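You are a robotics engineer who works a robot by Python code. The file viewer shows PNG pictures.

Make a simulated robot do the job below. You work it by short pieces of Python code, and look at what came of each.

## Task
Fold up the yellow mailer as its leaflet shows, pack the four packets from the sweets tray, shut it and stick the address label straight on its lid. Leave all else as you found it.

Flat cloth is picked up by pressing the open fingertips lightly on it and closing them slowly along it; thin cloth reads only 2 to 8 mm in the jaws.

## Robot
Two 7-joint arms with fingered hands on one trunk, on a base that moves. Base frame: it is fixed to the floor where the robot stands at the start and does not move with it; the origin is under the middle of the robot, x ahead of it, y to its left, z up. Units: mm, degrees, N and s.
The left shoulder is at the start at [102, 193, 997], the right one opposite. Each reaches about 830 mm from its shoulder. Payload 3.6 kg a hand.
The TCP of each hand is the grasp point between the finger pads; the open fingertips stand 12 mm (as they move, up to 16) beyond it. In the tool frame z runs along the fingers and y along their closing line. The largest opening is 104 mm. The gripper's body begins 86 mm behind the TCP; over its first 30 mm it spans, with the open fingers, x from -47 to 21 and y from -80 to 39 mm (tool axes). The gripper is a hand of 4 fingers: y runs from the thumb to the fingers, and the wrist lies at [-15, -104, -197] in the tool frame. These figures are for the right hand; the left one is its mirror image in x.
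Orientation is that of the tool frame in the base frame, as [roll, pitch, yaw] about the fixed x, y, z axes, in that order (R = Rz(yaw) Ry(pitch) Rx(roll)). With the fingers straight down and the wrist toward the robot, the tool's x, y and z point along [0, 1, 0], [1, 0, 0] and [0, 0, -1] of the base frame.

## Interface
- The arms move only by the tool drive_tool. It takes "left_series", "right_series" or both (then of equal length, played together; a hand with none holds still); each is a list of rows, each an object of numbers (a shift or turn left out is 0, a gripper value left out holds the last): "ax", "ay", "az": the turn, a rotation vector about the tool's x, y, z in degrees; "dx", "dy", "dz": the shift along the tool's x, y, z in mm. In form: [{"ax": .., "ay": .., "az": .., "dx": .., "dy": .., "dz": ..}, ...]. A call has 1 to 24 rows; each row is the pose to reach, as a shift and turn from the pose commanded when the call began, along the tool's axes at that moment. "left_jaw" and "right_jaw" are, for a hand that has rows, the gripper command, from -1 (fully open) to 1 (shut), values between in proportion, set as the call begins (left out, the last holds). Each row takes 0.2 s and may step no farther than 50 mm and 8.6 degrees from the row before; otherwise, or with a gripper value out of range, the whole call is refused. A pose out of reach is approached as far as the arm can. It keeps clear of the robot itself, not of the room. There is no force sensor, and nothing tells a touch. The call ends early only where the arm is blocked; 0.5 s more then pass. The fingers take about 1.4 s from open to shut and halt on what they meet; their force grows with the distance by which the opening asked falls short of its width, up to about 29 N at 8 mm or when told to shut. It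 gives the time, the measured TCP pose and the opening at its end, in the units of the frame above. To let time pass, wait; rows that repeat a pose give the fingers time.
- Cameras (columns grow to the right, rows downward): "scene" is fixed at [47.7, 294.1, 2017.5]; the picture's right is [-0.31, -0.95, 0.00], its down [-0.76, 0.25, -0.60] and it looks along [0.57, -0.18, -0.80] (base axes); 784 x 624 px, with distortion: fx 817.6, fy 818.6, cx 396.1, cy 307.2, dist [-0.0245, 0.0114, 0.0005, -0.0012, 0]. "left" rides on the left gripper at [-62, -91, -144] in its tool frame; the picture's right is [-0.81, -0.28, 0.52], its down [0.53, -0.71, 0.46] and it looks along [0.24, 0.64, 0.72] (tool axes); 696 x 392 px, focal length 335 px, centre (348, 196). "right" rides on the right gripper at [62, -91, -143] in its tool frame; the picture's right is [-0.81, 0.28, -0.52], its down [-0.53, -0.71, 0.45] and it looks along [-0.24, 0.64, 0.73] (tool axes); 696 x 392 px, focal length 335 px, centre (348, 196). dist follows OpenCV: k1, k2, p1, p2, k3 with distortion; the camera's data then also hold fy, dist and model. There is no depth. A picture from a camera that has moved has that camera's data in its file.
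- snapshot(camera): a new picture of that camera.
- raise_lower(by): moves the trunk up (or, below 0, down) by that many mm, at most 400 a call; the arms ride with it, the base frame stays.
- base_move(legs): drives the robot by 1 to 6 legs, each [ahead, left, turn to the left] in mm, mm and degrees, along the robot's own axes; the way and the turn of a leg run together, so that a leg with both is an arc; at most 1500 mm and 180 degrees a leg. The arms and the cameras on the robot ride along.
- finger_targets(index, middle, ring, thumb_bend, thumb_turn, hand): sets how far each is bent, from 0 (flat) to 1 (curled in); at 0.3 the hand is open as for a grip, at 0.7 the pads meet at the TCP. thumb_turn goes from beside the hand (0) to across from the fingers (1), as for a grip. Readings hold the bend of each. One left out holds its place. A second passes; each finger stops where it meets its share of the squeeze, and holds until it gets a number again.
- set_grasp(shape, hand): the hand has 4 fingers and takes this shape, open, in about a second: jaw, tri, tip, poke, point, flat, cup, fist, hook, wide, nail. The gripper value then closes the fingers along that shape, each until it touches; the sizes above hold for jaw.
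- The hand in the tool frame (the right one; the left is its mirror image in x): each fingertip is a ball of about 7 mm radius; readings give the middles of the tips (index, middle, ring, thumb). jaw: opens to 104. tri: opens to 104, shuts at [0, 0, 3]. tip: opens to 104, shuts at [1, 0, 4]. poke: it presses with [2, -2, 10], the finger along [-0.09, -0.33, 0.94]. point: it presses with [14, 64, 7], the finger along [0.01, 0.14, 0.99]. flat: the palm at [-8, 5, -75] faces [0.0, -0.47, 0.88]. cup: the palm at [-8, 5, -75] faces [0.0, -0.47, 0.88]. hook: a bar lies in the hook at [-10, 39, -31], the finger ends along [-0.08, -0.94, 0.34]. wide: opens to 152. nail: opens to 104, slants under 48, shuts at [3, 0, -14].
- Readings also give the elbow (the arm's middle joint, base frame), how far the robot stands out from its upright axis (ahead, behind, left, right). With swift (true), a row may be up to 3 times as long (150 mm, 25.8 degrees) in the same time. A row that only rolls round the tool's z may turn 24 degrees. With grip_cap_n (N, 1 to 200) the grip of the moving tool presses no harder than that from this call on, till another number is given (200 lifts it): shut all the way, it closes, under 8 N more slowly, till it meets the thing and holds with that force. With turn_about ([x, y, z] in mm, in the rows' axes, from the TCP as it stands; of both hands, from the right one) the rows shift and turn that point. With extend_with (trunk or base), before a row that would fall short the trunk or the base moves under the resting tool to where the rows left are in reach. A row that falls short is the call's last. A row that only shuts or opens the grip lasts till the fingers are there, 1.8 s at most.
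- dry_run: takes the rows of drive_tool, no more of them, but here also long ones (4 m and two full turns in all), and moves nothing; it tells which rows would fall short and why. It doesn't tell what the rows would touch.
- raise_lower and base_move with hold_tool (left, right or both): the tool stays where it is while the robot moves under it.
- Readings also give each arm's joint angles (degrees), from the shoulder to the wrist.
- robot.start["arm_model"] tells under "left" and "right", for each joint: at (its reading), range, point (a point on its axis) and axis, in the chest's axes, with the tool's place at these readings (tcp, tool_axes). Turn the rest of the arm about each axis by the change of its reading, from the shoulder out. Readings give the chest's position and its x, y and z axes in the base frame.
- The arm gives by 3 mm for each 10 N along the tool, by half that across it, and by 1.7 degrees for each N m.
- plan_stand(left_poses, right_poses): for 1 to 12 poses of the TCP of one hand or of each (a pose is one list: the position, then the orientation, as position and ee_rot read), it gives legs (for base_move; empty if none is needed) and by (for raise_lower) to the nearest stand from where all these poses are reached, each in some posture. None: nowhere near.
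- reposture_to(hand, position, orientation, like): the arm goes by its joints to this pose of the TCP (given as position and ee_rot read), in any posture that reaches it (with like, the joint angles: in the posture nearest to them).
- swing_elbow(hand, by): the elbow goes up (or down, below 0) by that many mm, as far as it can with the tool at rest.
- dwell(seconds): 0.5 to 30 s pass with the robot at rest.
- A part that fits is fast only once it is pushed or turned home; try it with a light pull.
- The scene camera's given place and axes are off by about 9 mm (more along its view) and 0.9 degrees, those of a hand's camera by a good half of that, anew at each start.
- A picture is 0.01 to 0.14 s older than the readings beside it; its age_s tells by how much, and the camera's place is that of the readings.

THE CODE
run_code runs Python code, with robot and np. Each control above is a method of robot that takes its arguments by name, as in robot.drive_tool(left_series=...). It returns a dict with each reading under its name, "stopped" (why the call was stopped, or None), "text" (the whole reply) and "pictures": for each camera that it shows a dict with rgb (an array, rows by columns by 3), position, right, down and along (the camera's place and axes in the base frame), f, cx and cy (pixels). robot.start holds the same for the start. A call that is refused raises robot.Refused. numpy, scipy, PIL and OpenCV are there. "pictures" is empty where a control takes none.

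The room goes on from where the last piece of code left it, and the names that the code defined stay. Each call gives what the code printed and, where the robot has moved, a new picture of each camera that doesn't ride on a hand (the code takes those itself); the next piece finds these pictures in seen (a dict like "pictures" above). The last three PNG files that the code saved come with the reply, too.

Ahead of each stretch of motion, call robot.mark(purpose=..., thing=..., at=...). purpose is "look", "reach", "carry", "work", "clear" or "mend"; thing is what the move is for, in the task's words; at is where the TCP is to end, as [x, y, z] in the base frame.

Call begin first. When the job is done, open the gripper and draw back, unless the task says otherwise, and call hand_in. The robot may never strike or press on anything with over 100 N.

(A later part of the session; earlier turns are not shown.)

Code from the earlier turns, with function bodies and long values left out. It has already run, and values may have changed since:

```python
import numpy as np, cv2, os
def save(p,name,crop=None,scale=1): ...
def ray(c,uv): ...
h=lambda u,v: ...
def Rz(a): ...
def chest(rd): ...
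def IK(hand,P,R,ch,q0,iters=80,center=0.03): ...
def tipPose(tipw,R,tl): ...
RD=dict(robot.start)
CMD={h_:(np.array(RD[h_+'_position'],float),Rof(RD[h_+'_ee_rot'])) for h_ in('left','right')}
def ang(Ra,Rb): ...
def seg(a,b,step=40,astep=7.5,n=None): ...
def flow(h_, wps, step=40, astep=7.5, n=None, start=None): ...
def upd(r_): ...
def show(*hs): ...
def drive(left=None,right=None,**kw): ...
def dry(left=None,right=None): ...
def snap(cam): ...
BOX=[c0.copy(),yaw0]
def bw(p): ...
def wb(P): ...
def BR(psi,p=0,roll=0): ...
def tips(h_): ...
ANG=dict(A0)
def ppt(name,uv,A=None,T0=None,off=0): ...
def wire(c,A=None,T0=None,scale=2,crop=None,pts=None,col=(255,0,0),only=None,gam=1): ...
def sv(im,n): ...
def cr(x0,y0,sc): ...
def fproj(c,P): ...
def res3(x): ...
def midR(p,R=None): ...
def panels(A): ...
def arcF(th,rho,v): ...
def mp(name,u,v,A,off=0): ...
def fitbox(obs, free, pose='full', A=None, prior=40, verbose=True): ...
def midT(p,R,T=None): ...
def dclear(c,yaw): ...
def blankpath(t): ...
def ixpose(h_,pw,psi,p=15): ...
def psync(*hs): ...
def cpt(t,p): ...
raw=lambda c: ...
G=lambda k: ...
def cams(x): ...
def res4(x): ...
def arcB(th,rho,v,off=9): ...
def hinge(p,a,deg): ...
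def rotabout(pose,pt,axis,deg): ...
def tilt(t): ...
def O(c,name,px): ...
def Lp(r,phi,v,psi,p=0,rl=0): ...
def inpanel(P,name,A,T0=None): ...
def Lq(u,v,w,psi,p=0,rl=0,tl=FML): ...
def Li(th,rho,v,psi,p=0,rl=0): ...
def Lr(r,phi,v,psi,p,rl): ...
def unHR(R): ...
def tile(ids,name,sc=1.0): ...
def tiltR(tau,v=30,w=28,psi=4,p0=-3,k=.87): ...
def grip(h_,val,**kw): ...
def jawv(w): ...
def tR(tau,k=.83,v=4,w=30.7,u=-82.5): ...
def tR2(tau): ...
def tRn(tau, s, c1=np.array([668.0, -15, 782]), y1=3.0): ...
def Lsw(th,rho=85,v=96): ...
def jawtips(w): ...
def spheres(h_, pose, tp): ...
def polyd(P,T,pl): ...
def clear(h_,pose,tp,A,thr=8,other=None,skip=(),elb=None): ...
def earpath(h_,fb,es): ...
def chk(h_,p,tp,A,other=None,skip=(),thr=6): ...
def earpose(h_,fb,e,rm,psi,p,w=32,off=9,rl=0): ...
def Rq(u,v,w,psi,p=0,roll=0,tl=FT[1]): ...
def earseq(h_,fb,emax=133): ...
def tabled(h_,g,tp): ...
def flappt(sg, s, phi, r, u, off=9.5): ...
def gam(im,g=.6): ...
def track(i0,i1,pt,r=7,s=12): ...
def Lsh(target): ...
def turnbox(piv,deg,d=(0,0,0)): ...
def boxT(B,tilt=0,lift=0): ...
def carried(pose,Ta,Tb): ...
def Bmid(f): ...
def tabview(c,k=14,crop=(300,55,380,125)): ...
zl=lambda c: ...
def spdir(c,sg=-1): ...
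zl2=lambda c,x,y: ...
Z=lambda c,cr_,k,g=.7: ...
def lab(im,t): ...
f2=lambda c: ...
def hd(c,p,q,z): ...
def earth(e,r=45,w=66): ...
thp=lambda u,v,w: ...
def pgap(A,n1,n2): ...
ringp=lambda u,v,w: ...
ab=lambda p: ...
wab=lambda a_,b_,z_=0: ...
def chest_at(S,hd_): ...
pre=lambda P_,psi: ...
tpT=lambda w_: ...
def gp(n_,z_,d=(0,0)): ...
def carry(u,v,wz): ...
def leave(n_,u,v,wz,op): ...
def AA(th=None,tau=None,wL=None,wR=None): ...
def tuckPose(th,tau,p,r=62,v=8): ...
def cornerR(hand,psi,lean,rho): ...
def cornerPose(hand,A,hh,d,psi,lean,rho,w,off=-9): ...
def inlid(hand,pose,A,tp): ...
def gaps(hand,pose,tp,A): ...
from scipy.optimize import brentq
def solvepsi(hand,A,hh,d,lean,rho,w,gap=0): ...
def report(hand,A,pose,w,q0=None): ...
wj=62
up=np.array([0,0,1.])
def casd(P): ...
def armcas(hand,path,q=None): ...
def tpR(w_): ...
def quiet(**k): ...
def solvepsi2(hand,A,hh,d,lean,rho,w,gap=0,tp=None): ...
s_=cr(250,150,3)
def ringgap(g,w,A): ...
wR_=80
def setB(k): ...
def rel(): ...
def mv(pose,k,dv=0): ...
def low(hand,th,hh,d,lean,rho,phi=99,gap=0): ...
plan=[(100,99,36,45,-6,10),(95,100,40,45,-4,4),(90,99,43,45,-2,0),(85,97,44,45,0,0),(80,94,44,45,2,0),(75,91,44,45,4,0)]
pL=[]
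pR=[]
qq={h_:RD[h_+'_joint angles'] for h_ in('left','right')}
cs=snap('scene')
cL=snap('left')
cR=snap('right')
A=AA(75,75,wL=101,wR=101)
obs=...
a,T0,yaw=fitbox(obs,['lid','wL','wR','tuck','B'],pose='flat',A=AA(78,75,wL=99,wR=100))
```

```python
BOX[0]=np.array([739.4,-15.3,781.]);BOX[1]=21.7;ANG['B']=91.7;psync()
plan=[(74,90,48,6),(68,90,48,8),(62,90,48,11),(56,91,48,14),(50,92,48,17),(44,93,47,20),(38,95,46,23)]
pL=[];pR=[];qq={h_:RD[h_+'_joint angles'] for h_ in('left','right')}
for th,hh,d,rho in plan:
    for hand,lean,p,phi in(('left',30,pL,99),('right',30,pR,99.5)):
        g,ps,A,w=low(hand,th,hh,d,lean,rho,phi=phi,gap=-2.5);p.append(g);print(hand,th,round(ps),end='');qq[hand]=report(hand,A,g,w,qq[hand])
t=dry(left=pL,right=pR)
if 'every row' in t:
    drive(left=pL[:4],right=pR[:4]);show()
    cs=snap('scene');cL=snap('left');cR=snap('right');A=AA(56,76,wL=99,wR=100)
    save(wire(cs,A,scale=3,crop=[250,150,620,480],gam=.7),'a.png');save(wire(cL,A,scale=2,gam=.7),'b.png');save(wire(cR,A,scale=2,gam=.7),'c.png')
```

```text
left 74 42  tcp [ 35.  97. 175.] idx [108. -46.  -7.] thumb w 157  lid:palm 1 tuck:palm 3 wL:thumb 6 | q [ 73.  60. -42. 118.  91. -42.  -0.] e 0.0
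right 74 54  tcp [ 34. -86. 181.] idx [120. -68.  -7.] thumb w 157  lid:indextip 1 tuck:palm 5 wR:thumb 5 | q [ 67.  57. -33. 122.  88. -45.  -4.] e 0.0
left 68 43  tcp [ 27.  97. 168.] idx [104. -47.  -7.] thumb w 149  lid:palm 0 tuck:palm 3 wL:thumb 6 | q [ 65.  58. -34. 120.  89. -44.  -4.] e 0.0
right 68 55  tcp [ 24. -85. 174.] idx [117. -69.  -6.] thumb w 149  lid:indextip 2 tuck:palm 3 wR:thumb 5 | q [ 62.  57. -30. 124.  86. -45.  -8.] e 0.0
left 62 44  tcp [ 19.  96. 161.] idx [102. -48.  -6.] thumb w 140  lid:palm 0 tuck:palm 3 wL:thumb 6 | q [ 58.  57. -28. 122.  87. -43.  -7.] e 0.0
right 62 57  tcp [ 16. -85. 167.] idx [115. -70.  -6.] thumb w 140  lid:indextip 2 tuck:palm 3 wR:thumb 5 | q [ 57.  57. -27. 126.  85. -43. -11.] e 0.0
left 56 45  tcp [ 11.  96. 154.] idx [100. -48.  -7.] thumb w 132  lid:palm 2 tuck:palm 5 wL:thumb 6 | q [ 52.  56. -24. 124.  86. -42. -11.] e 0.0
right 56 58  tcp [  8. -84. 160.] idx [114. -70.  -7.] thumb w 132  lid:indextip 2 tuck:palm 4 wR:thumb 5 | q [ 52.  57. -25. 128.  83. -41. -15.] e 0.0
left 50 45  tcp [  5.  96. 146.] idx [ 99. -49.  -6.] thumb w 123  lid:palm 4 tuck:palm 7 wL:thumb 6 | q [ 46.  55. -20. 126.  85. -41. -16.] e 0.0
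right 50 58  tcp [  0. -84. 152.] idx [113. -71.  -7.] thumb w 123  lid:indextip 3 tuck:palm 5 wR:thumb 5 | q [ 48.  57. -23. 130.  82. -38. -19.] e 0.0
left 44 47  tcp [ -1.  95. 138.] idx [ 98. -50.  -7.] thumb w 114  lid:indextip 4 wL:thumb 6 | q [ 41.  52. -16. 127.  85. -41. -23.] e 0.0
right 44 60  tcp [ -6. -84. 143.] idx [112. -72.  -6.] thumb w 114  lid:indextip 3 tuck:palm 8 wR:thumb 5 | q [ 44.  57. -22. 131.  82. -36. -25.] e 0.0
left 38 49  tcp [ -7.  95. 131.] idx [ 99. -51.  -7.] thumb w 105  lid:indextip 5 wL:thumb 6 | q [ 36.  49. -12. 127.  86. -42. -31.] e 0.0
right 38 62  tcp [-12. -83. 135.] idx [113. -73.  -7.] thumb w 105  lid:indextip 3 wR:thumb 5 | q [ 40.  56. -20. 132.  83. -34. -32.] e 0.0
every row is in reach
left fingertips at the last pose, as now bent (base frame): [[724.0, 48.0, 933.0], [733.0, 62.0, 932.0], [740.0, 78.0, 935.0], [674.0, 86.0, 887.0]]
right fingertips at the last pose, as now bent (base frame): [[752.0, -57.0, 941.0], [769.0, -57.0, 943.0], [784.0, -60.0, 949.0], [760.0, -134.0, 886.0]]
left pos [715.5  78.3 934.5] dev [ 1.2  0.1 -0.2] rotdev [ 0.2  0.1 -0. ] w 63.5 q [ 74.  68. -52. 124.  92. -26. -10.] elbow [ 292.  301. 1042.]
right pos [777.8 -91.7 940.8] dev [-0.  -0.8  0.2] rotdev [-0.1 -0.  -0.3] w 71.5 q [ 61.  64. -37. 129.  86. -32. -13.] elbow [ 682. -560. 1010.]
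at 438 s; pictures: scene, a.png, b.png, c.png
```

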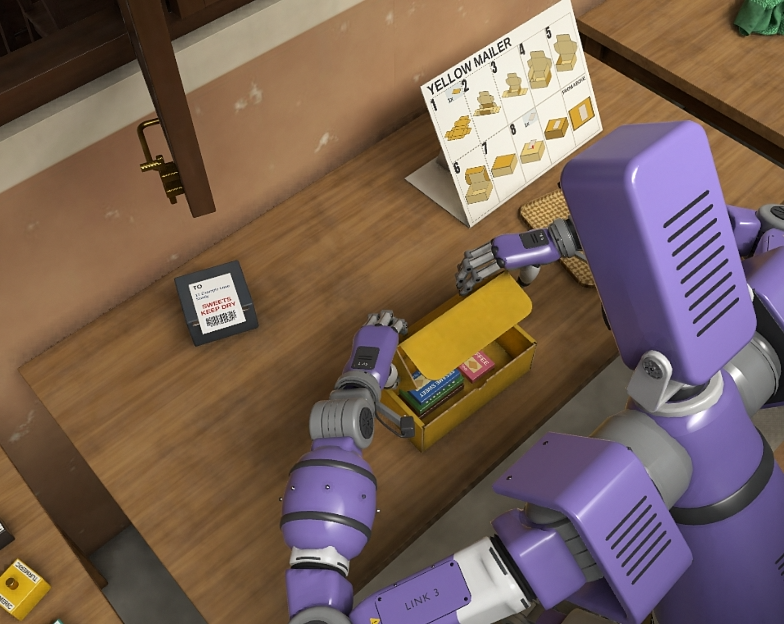

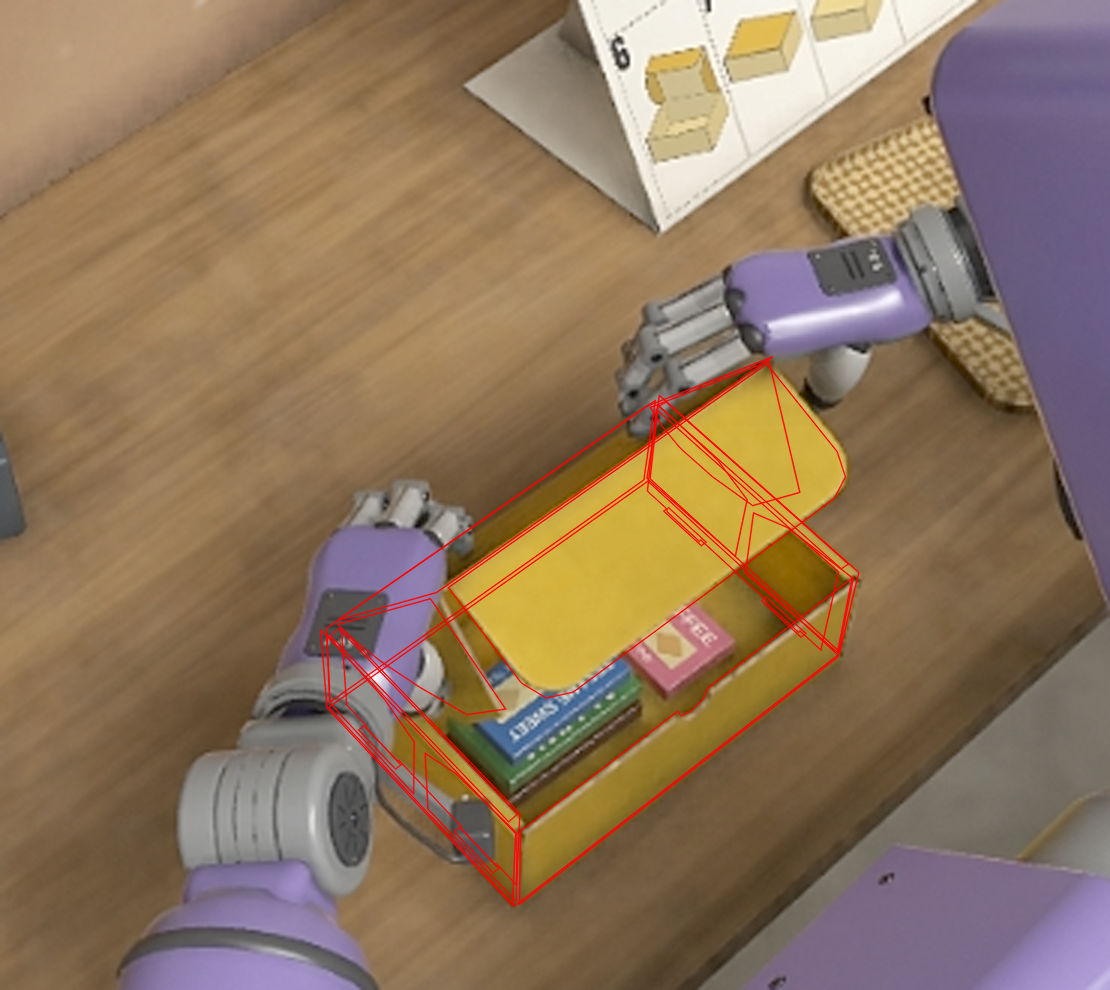

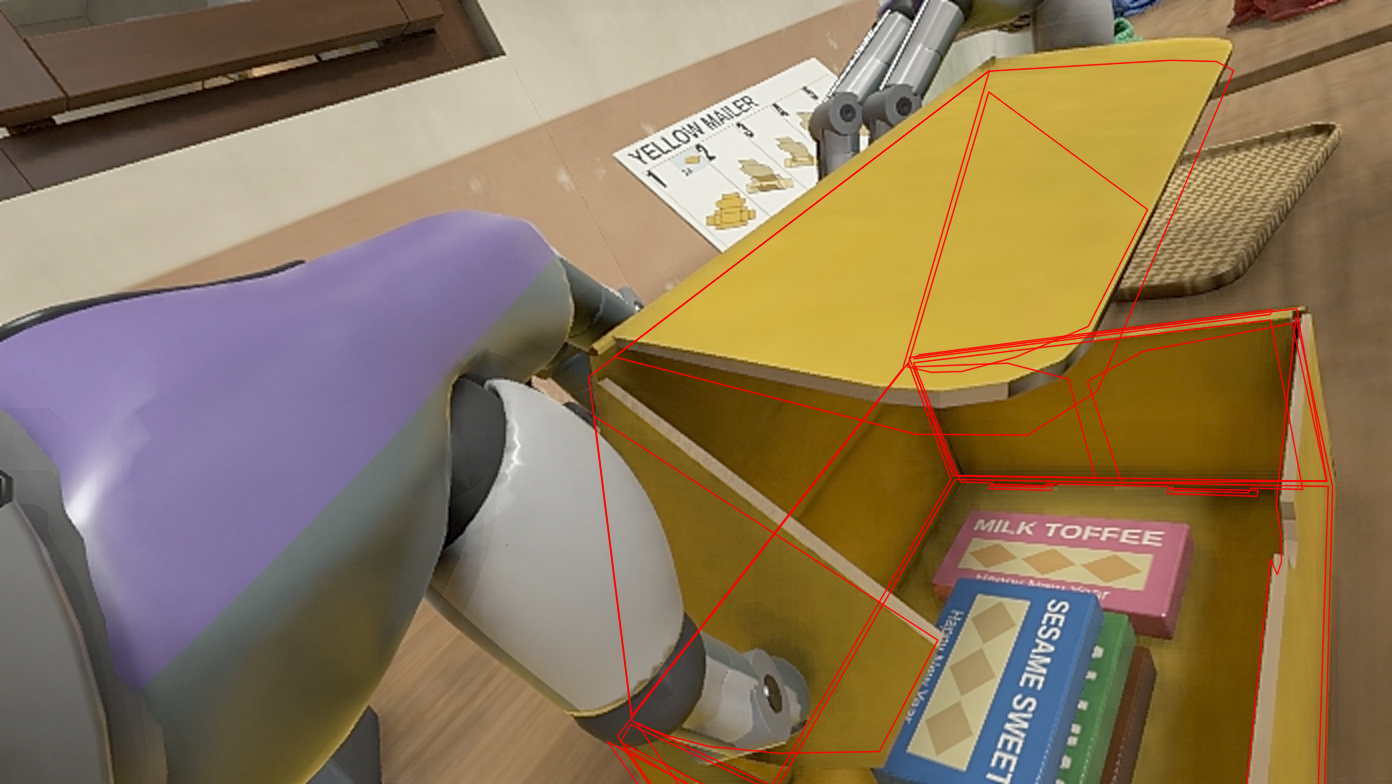

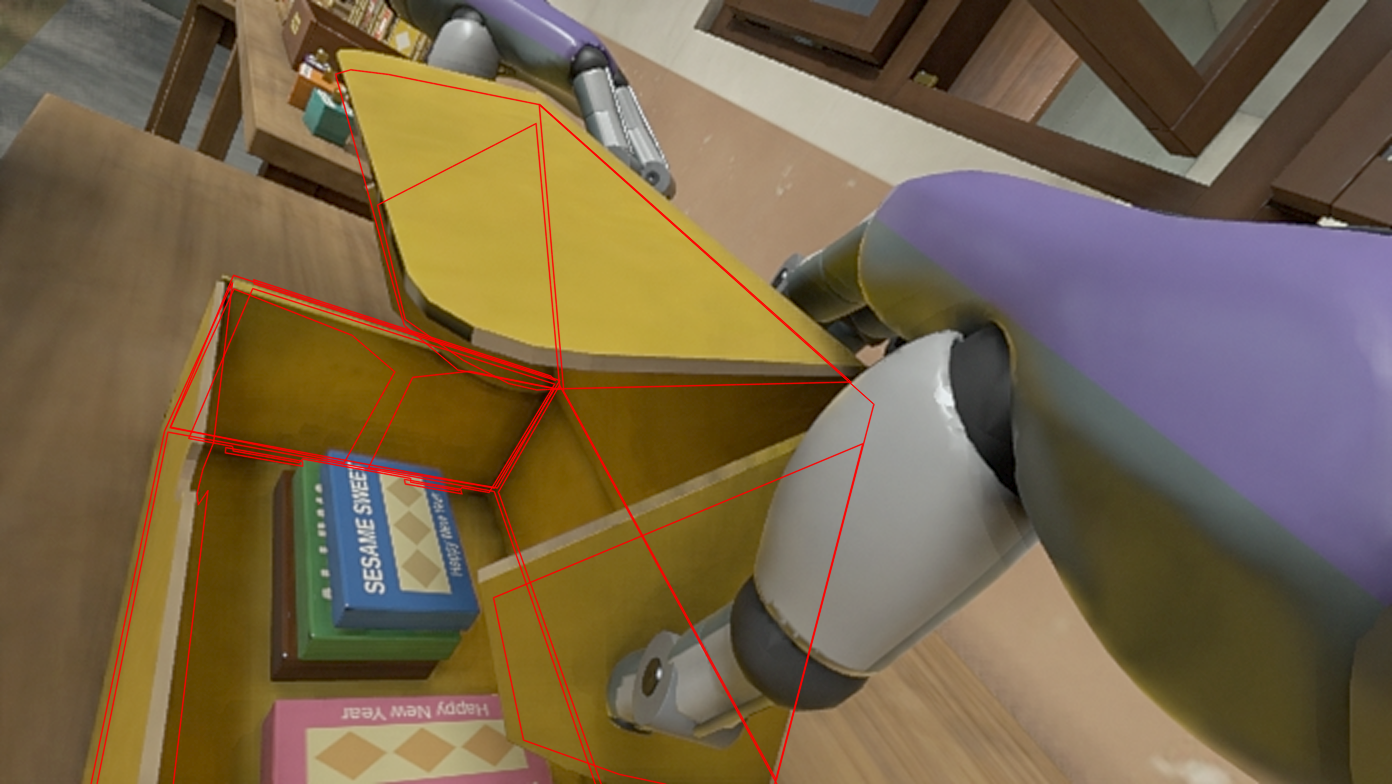

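```python
psync();drive(left=pL[4:],right=pR[4:]);show()
cs=snap('scene');cL=snap('left');cR=snap('right');A=AA(39,76,wL=99,wR=100)
print(RD['left_fingertips'],RD['right_fingertips'])
save(wire(cs,A,scale=3,crop=[250,150,620,480],gam=.7),'a.png');save(wire(cL,A,scale=2,gam=.7),'b.png');save(wire(cR,A,scale=2,gam=.7),'c.png')
```

```text
left pos [698.1  71.5 913.5] dev [0.2 1.2 2. ] rotdev [-0.1 -0.1  0.3] w 60.7 q [ 63.  72. -51. 127.  99. -14. -33.] elbow [ 267.  292. 1039.]
right pos [760.8 -96.2 918. ] dev [2.1 0.9 1.7] rotdev [ 0.3  0.1 -0.3] w 74.6 q [ 53.  67. -38. 132.  85. -21. -28.] elbow [ 666. -574. 1006.]
[[-6.1, 38.2, 3.7], [10.7, 38.5, 3.8], [28.1, 38.0, -0.1], [0.0, -38.4, 3.5]] [[4.8, 43.2, 4.4], [-12.2, 42.6, 3.5], [-26.7, 36.6, 0.0], [0.3, -46.6, 3.5]]
at 439 s; pictures: scene, a.png, b.png, c.png
```

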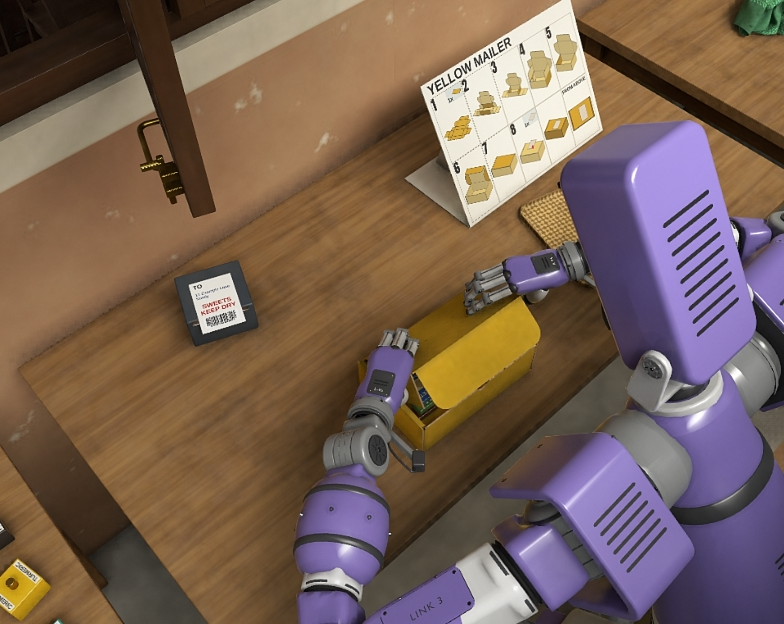

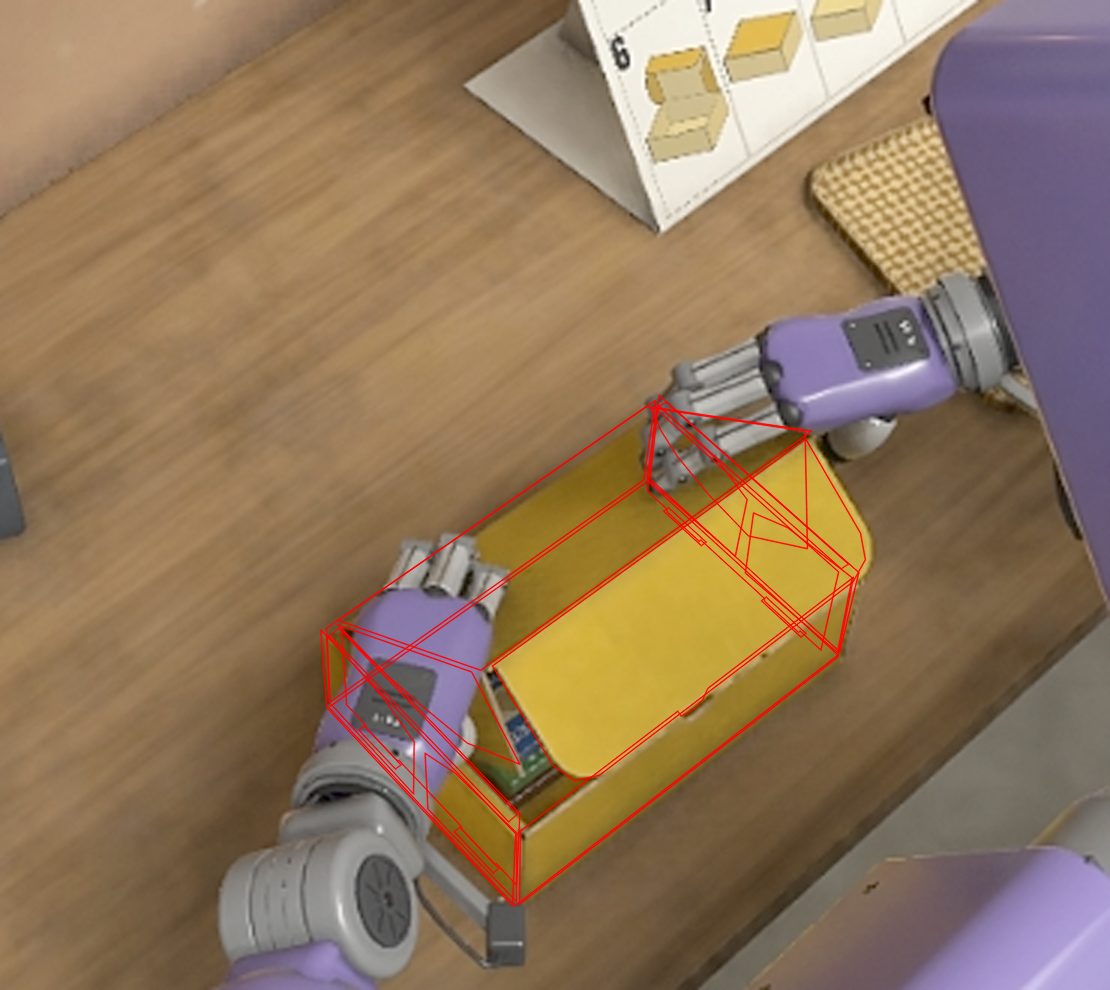

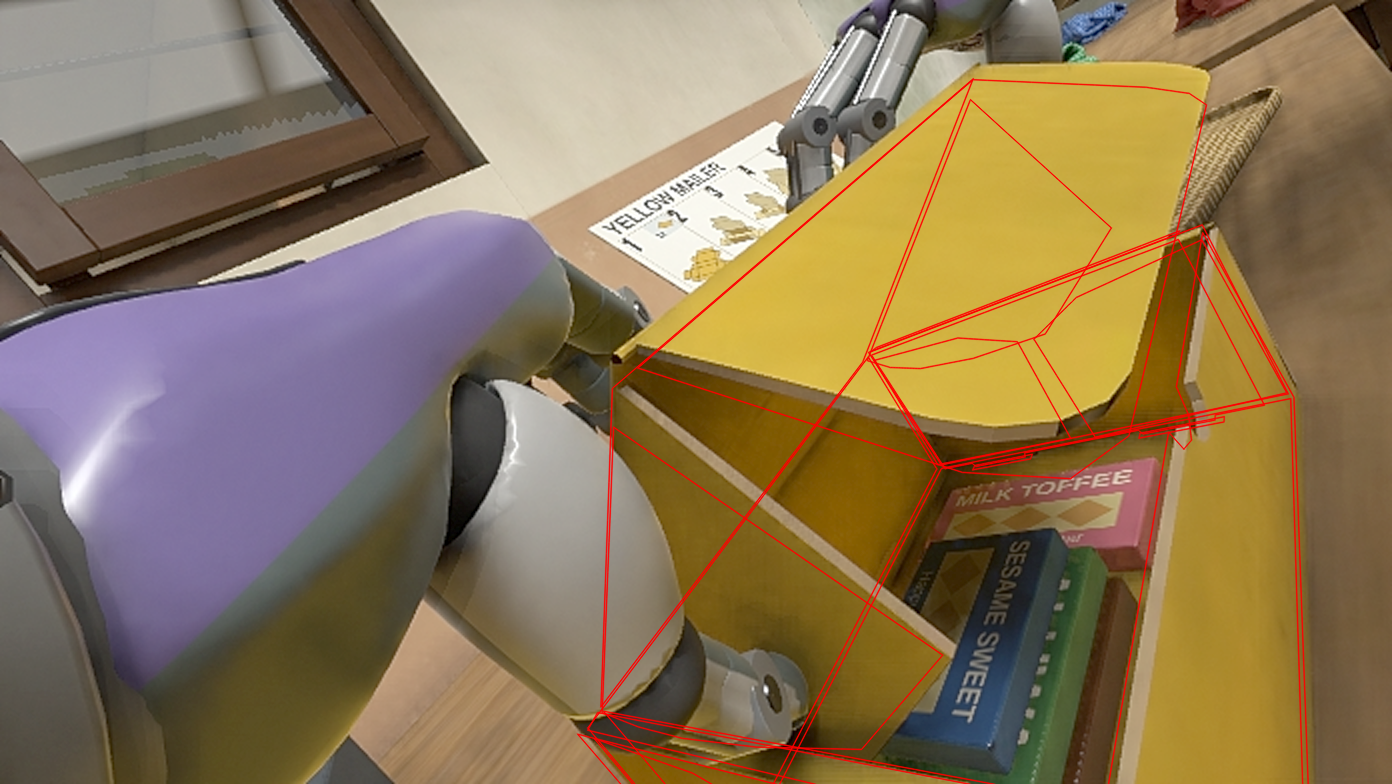

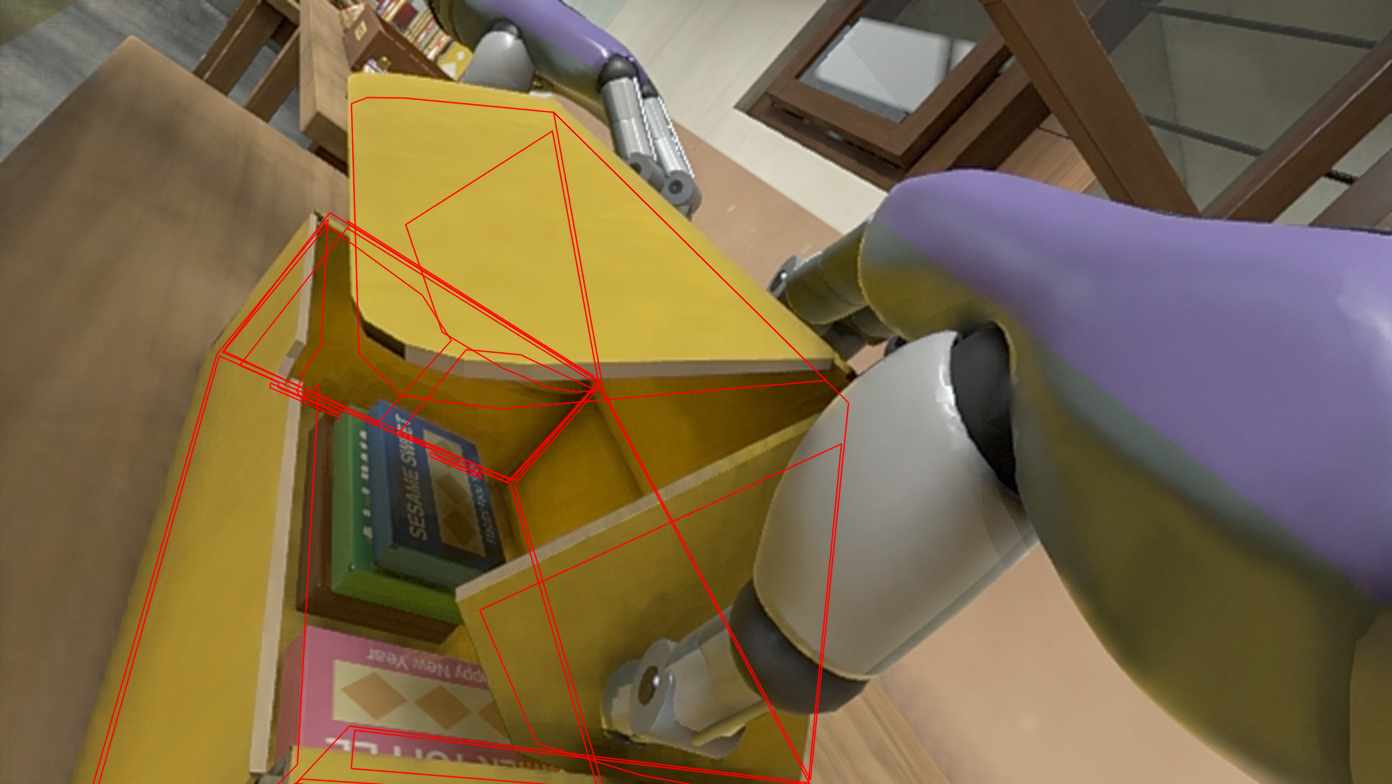

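```python
save(Z(cL,[280,10,680,380],3.2),'a.png');save(Z(cR,[90,20,450,392],3.2),'b.png');save(Z(cs,[340,280,560,470],5),'c.png')
```

```text
at 439 s; pictures: a.png, b.png, c.png
```

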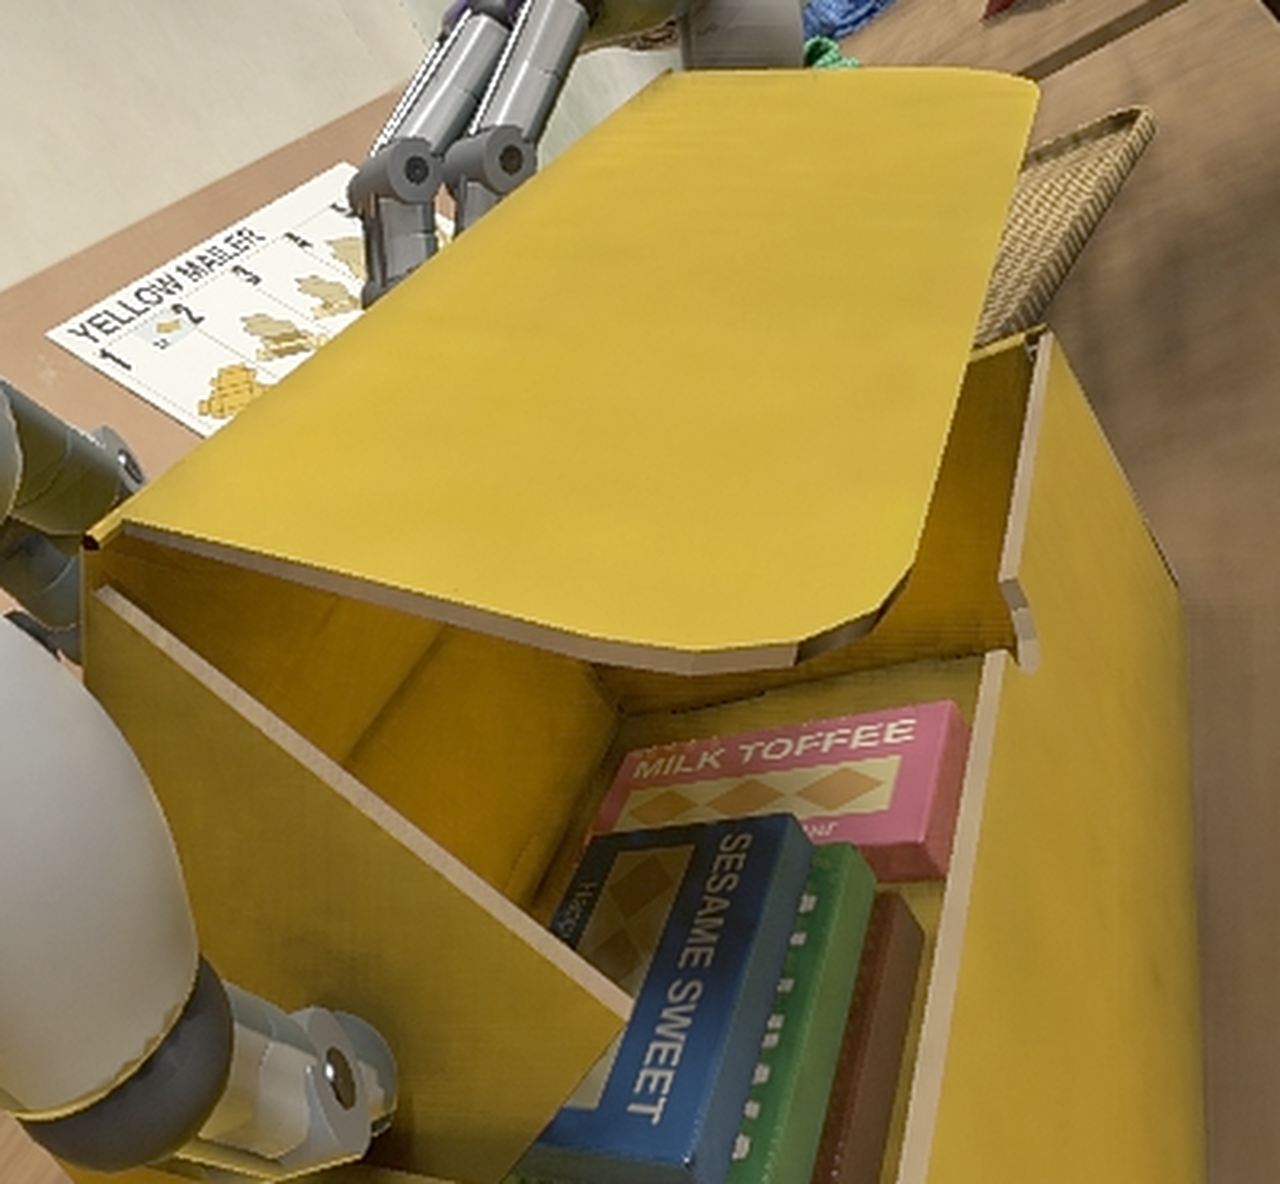

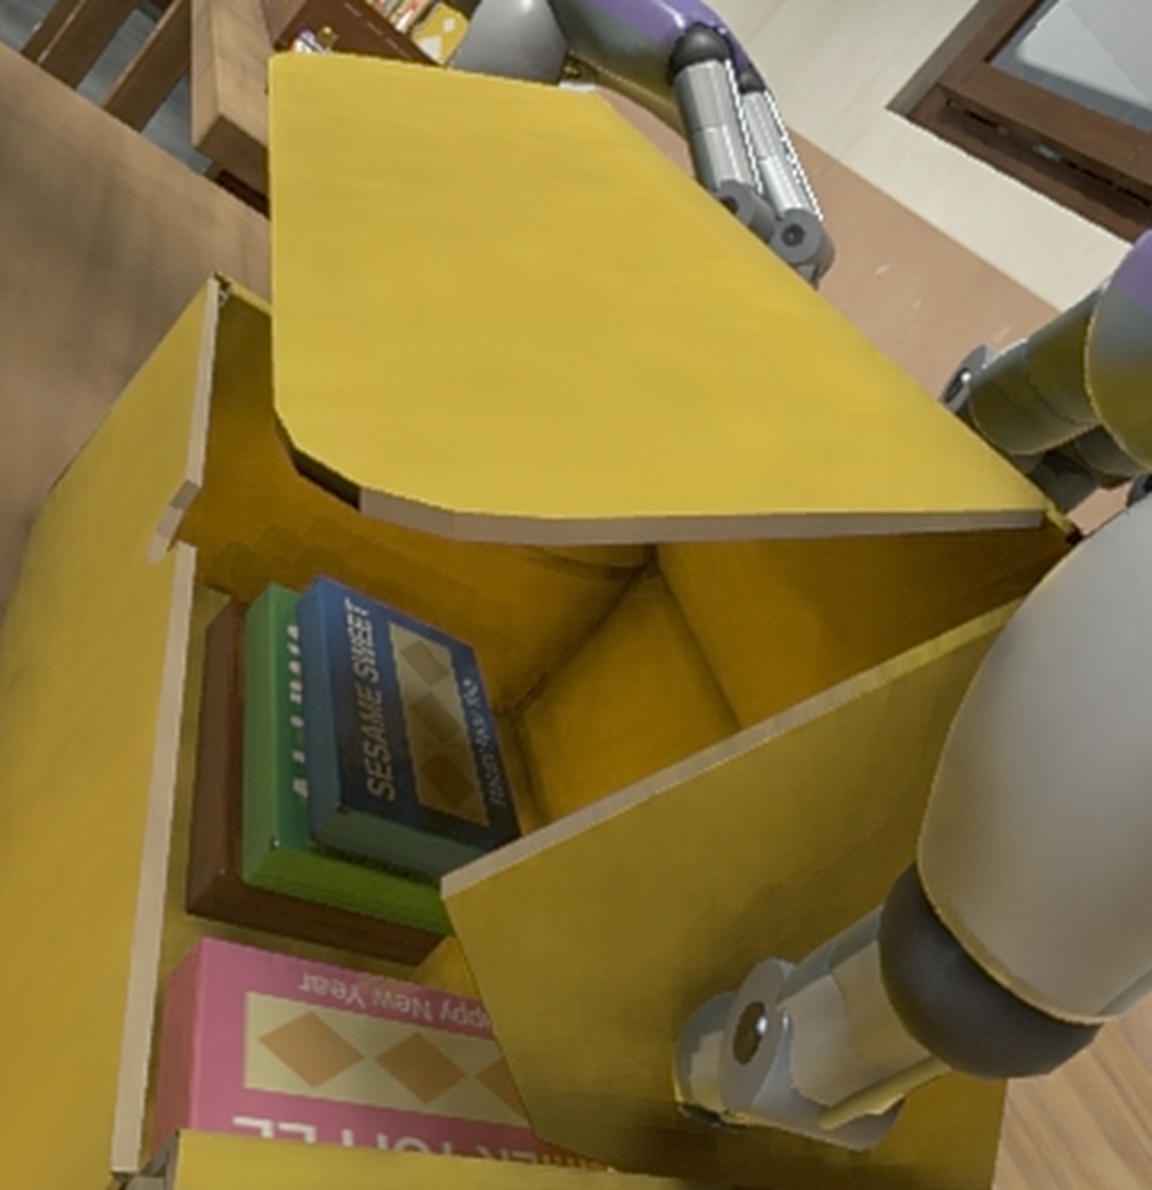

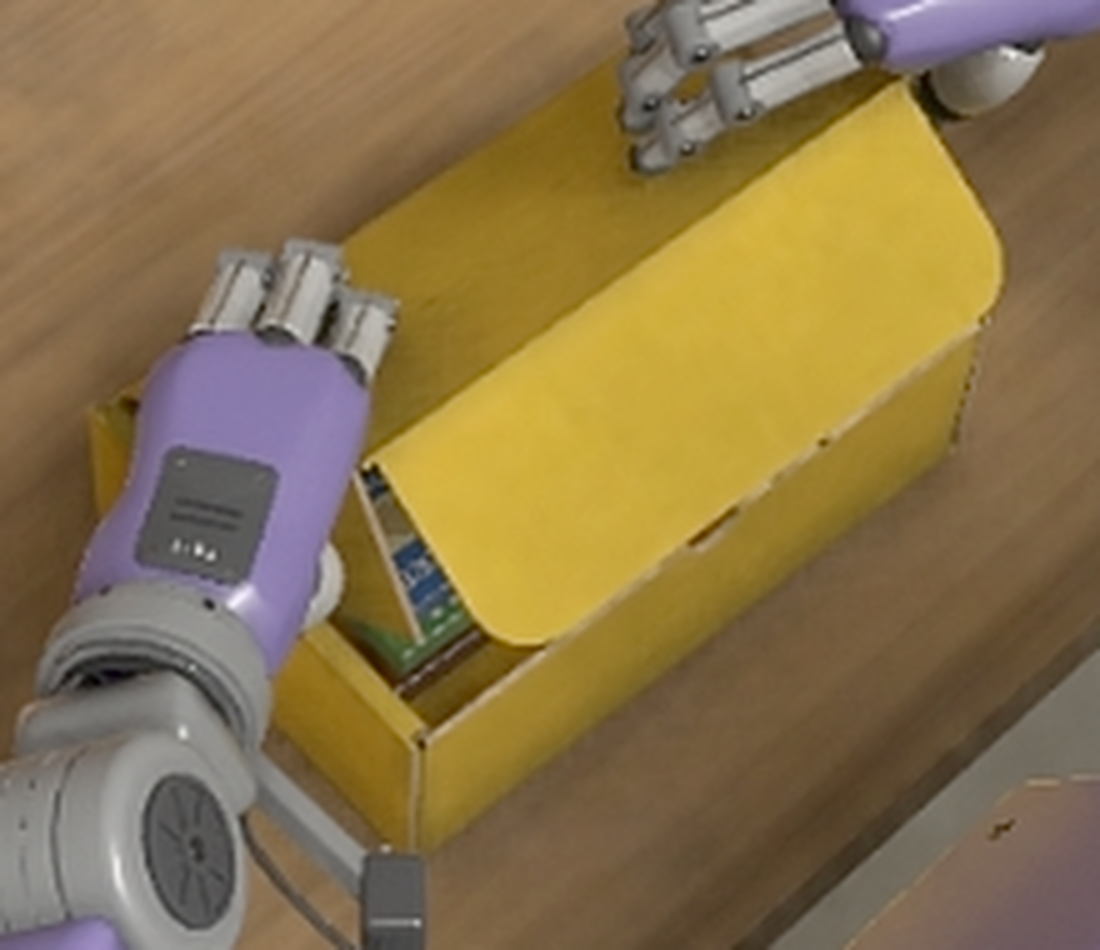

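```python
def onv(c,px,v):
    d=ray(c,px);d=d[1] if isinstance(d,tuple) else d;o=wb(c['position']);d=d@Rz(BOX[1]);return np.round(o+d*(v-o[1])/d[1],1)
a_=cr(280,10,3.2);b_=cr(90,20,3.2);c_=cr(340,280,5)
for n,px,v in(('root',(125,531),110),('tip',(913,572),90),('F11',(985,652),11),('F-11',(1000,580),-11),('F-123',(1036,338),-123),('rootR outer',(668,72),-110),('lidcorner',(88,545),116)): print('L',n,onv(cL,a_(*px),v))
for n,px,v in(('root',(1040,526),-110),('tip',(277,420),-90),('F-123',(133,1172),-123),('F-11',(195,547),-11),('F11',(200,485),11),('F123',(220,281),123),('rootL outer',(597,95),110),('lidcorner',(1072,538),-116)): print('R',n,onv(cR,b_(*px),v))
obs=[(cs,'F',(-162,122),c_(428,738)),(cs,'F',(-162,-122),c_(975,325)),(cs,'sL',(81,206.5),c_(90,410)),(cs,'tuck',(315.5,108.5),c_(378,463)),(cs,'tuck',(315.5,-108.5),c_(903,82)),
(cL,'tuck',(315.5,108.5),a_(125,531)),(cL,'tuck',(392.5,90),a_(913,572)),(cL,'F',(-162,11),a_(985,652)),(cL,'F',(-162,-11),a_(1000,580)),(cL,'F',(-162,-122),a_(1036,338)),(cL,'wL',(283.5,186),a_(632,1005)),(cL,'base',(81.3,-117),a_(622,713)),
(cR,'tuck',(315.5,-108.5),b_(1040,526)),(cR,'tuck',(392.5,-90),b_(277,420)),(cR,'F',(-162,-122),b_(133,1172)),(cR,'F',(-162,-11),b_(195,547)),(cR,'F',(-162,11),b_(200,485)),(cR,'F',(-162,122),b_(220,281)),(cR,'wR',(283.5,-186),b_(441,880)),(cR,'base',(81.3,117),b_(512,712))]
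a,T0,yaw=fitbox(obs,['lid','wL','wR','tuck','B','F'],pose='flat',A=AA(40,75,wL=99,wR=100));print('theta',180-a['B']-a['lid'])
```

```text
L root [-44.7 110.  184.8]
L tip [-107.3   90.   144.1]
L F11 [-83.6  11.   84. ]
L F-11 [-84.1 -11.   83.8]
L F-123 [ -83.2 -123.    83. ]
L rootR outer [ -45.2 -110.   185.8]
L lidcorner [-45.5 116.  186.3]
R root [ -43.  -110.   184.3]
R tip [-108.7  -90.   142.1]
R F-123 [ -85.1 -123.    80. ]
R F-11 [-85.4 -11.   81.7]
R F11 [-85.6  11.   81.7]
R F123 [-85.4 123.   82.1]
R rootL outer [-44.7 110.  186. ]
R lidcorner [ -44.5 -116.   185.8]
pos [732.7 -19.  780.3] roll,pitch [0.1 0. ] yaw 21.47 {'lid': (49.8, 1.0), 'wL': (97.5, 0.4), 'wR': (101.5, 0.5), 'tuck': (72.9, 0.4), 'B': (89.7, 0.9), 'F': (94.4, 0.8)}
res [0.8 1.7 2.2 1.5 0.6 1.  6.8 4.7 3.5 4.2 2.2 3.9 0.8 1.  1.9 1.2 1.5 1.4 7.2 2.3]
theta 40.506696173962496
at 439 s; pictures: none, as the robot has not moved
```

```python
u_=Rz(BOX[1])[:,0];BOX[0]=BOX[0]-u_*2.2;v_=Rz(BOX[1])[:,1];ANG['B']=90.5;ANG['F']=90.5
H2=np.array([82,83.5]);LL=159.7;dv2=lambda a:np.array([-np.cos(np.radians(a)),np.sin(np.radians(a))]);nv2=lambda a:np.array([np.sin(np.radians(a)),np.cos(np.radians(a))])
def root2(th): return H2+LL*dv2(th)
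def thumb2(th,tau,r,off=9.5): return root2(th)+r*dv2(th-tau)+off*nv2(th-tau)
wF=76
def frontPose(th,T,v=15,press=0,w=wF):
    # thumb centre at T (u,w); pitch such that the fingertips rest on the lid at th
    tp=jawtips(w)
    def mk(p): return tipPose(bw((T[0],v,T[1])),BR(0,p),tp[3])
    def f(p):
        g=mk(p);X=wb(g[0]+tp[:3]@g[1].T)[:,[0,2]];return ((X-H2)@nv2(th)).min()-9.3+press
    p=brentq(f,-30,45);g=mk(p);X=wb(g[0]+tp[1]@g[1].T)[[0,2]];return g,p,(X-H2)@dv2(th)
psync();qR=[100,40,-60,120,70,-80,50]
for th,tau,r in((39,68,52),(38,78,52),(36,88,52),(34,98,52),(32,106,52),(29.5,110,52),(26,109,51),(23,106,50)):
    g,p,hh=frontPose(th,thumb2(th,tau,r));tip=root2(th)+77*dv2(th-tau)+2.3*nv2(th-tau)
    qR,e,_=IK('right',*g,chest(RD),qR);print(th,tau,'tcp',np.round(wb(g[0])),'p',round(p,1),'h',round(hh),'thumb',np.round(thumb2(th,tau,r)),'tip',np.round(tip),np.round(qR),round(e,1),clear('right',g,jawtips(wF),AA(th,tau,wL=90,wR=90),thr=2))
gF=frontPose(39,thumb2(39,68,52))[0]
# left stop
iL=np.array([-6,38,3.5]);Aq=AA(39,73,wL=89,wR=89)
for psi,lean,rho in((55,25,0),(65,25,-5),(50,18,-5),(60,18,-8)):
    g=tipPose(bw((92.5,74,64)),cornerR('left',psi,lean,rho),iL);q,e,_=IK('left',*g,chest(RD),RD['left_joint angles'])
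    print(psi,lean,rho,np.round(wb(g[0])),'thumb',np.round(wb(g[0]+g[1]@np.array([0,-39,2.5]))),clear('left',g,jawtips(wj),Aq,thr=10,other=spheres('right',gF,jawtips(wF))),np.round(q),round(e,1))
```

```text
39 68 tcp [-46.  15. 168.] p -1.7 h 115 thumb [-92. 167.] tip [-111.  149.] [135.  19. -97. 130.  66. -94. 115.] 0.0 ['lid:middletip -1']
38 78 tcp [-44.  15. 160.] p 2.7 h 110 thumb [-90. 156.] tip [-104.  134.] [ 134.   18. -100.  132.   60.  -96.  118.] 0.0 ['lid:middletip -1']
36 88 tcp [-41.  15. 150.] p 7.0 h 103 thumb [-87. 142.] tip [-96. 118.] [ 133.   16. -102.  134.   54.  -99.  122.] 0.0 ['lid:middletip -1']
34 98 tcp [-37.  15. 141.] p 10.0 h 95 thumb [-82. 130.] tip [-86. 105.] [ 131.   15. -105.  134.   49. -101.  123.] 0.0 ['lid:middletip -1']
32 106 tcp [-32.  15. 133.] p 11.8 h 88 thumb [-77. 121.] tip [-77.  95.] [ 129.   15. -106.  134.   45. -102.  123.] 0.0 ['lid:middletip -1']
29.5 110 tcp [-31.  15. 126.] p 13.9 h 84 thumb [-75. 112.] tip [-72.  87.] [ 127.   14. -107.  134.   41. -104.  124.] 0.0 ['lid:middletip -1']
26 109 tcp [-34.  15. 120.] p 16.7 h 84 thumb [-77. 104.] tip [-73.  77.] [ 125.   13. -109.  135.   37. -107.  126.] 0.0 ['lid:middletip -1']
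23 106 tcp [-38.  15. 115.] p 19.2 h 87 thumb [-81.  97.] tip [-77.  70.] [ 124.   11. -111.  136.   34. -111.  128.] 0.0 ['lid:middletip -1']
55 25 0 [ 76. 107.  53.] thumb [ 53. 135.  37.] ['B:indextip 0', 'lid:index 7', 'eBL:thumb 1', 'sL:thumb -1', 'fL:thumb 10'] [ 64.  42. -34.  93.  94. -58. -35.] 0.0
65 25 -5 [ 81. 109.  53.] thumb [ 63. 140.  37.] ['B:indextip 0', 'lid:index 7', 'eBL:thumb 7', 'sL:thumb 4'] [ 69.  37. -33.  83.  99. -69. -45.] 0.0
50 18 -5 [ 72. 106.  59.] thumb [ 46. 134.  50.] ['B:indextip 0', 'lid:index 9', 'eBL:thumb 1', 'sL:thumb -2', 'fL:thumb 9'] [ 76.  47. -48.  97.  89. -56. -17.] 0.0
60 18 -8 [ 78. 109.  58.] thumb [ 57. 141.  48.] ['B:indextip 0', 'lid:index 9', 'eBL:thumb 7', 'sL:thumb 5'] [ 76.  41. -44.  88.  96. -65. -32.] 0.0
at 439 s; pictures: none, as the robot has not moved
```

```python
psync();L0=CMD['left'];R0=CMD['right'];tipL=L0[0]+L0[1]@iL
Lh=tipPose(tipL,cornerR('left',62,33,22),iL);print(np.round(wb(tipL)),'thumb',np.round(wb(L0[0]+L0[1]@np.array([0,-39,2.5]))),np.round(wb(Lh[0]+Lh[1]@np.array([0,-39,2.5]))),ang(L0[1],Lh[1]))
Aq=AA(39.5,73,wL=89,wR=89);print(clear('left',Lh,jawtips(wj),Aq,thr=8))
othL=spheres('left',Lh,jawtips(wj));cands={}
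for nm,wp in {'a':[((-8,-98,160),64,25,14),((-6,-96,205),60,12,4),((-14,-60,222),45,3,0),((-30,-10,218),20,0,-1),((-43,13,196),4,0,-2)],
 'b':[((-6,-98,162),66,24,12),((0,-92,208),62,10,2),((-8,-45,222),48,2,-1),((-26,2,218),22,0,-2),((-43,15,196),4,0,-2)]}.items():
    p=flow('right',[(bw(a),cornerR('right',b,c,d)) for a,b,c,d in wp]+[gF],step=34,astep=7.8);cands[nm]=p
    t=quiet(right=p,left=seg(L0,Lh,n=3));print(nm,len(p),t.split('\n')[0][:170])
    for i,g in enumerate(p):
        c=clear('right',g,jawtips(wF),Aq,thr=8,other=othL)
        if c: print('   ',i,np.round(wb(g[0])),c)
```

```text
[ 10.  66. 153.] thumb [-21. 120. 107.] [ -5. 126. 106.] 13.186616161056268
['lid:indextip -3', 'wL:thumb -1']
a 12 every row is in reach
    0 [ -8. -97. 155.] ['wR:thumb 6']
    11 [-46.  15. 168.] ['lid:middletip -2', 'tuck:thumb 7']
b 13 every row is in reach
    0 [ -7. -95. 153.] ['lid:indextip 7', 'wR:thumb 5']
    12 [-46.  15. 168.] ['lid:middletip -2', 'tuck:thumb 7']
at 439 s; pictures: scene
```

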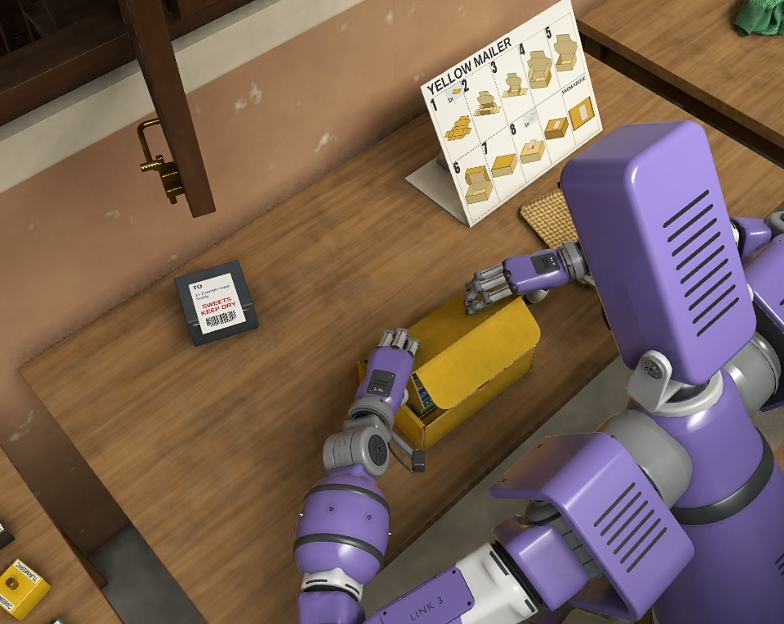

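```python
wL_=80;iL=np.array([-6,47,3.5]);Lh=tipPose(tipL,cornerR('left',56,27,22),iL)
print('thumb',np.round(wb(Lh[0]+Lh[1]@np.array([0,-48,2.5]))),clear('left',Lh,jawtips(wL_),Aq,thr=8))
pR=cands['a'];pL=seg(L0,Lh,n=2)
t=dry(left=pL,right=pR)
if 'every row' in t:
    robot.mark(purpose='reach',thing='tuck flap and lid of the mailer',at=gF[0].round().tolist())
    drive(left=pL,right=pR[:-1]+[(gF[0]+up*8,gF[1]),gF],left_jaw=jawv(wL_),right_jaw=jawv(wF));show()
    cs=snap('scene');cL=snap('left');cR=snap('right');A=AA(40,73,wL=89,wR=89)
    print(RD['left_fingertips'],RD['right_fingertips'])
    save(wire(cs,A,scale=3,crop=[250,150,620,480],gam=.7),'a.png');save(wire(cL,A,scale=2,gam=.7),'b.png');save(wire(cR,A,scale=2,gam=.7),'c.png')
```

```text
thumb [-21. 140. 101.] ['lid:indextip -3']
every row is in reach
left fingertips at the last pose, as now bent (base frame): [[717.0, 53.0, 927.0], [727.0, 66.0, 929.0], [736.0, 81.0, 933.0], [672.0, 100.0, 885.0]]
right fingertips at the last pose, as now bent (base frame): [[725.0, 1.0, 943.0], [731.0, -14.0, 943.0], [732.0, -30.0, 947.0], [643.0, -36.0, 946.0]]
left pos [694.9  79.2 909.6] dev [ 0.2 -1.1 -1.2] rotdev [-0.1  0.   0.2] w 77.8 q [ 63.  71. -48. 125. 106. -22. -44.] elbow [ 269.  293. 1034.]
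right pos [688.5 -19.1 948. ] dev [-0.4  0.1 -1.2] rotdev [-0.  0.  0.] w 75.6 q [ 117.   19.  -82.  130.   57. -110.  106.] elbow [ 788. -289. 1110.]
[[-5.3, 45.1, 3.5], [11.1, 47.0, 4.0], [27.5, 46.9, 0.4], [-0.2, -47.9, 2.9]] [[5.4, 45.4, 3.1], [-10.9, 45.1, 4.4], [-27.4, 45.9, 0.3], [-0.3, -46.4, 3.1]]
at 443 s; pictures: scene, a.png, b.png, c.png
```

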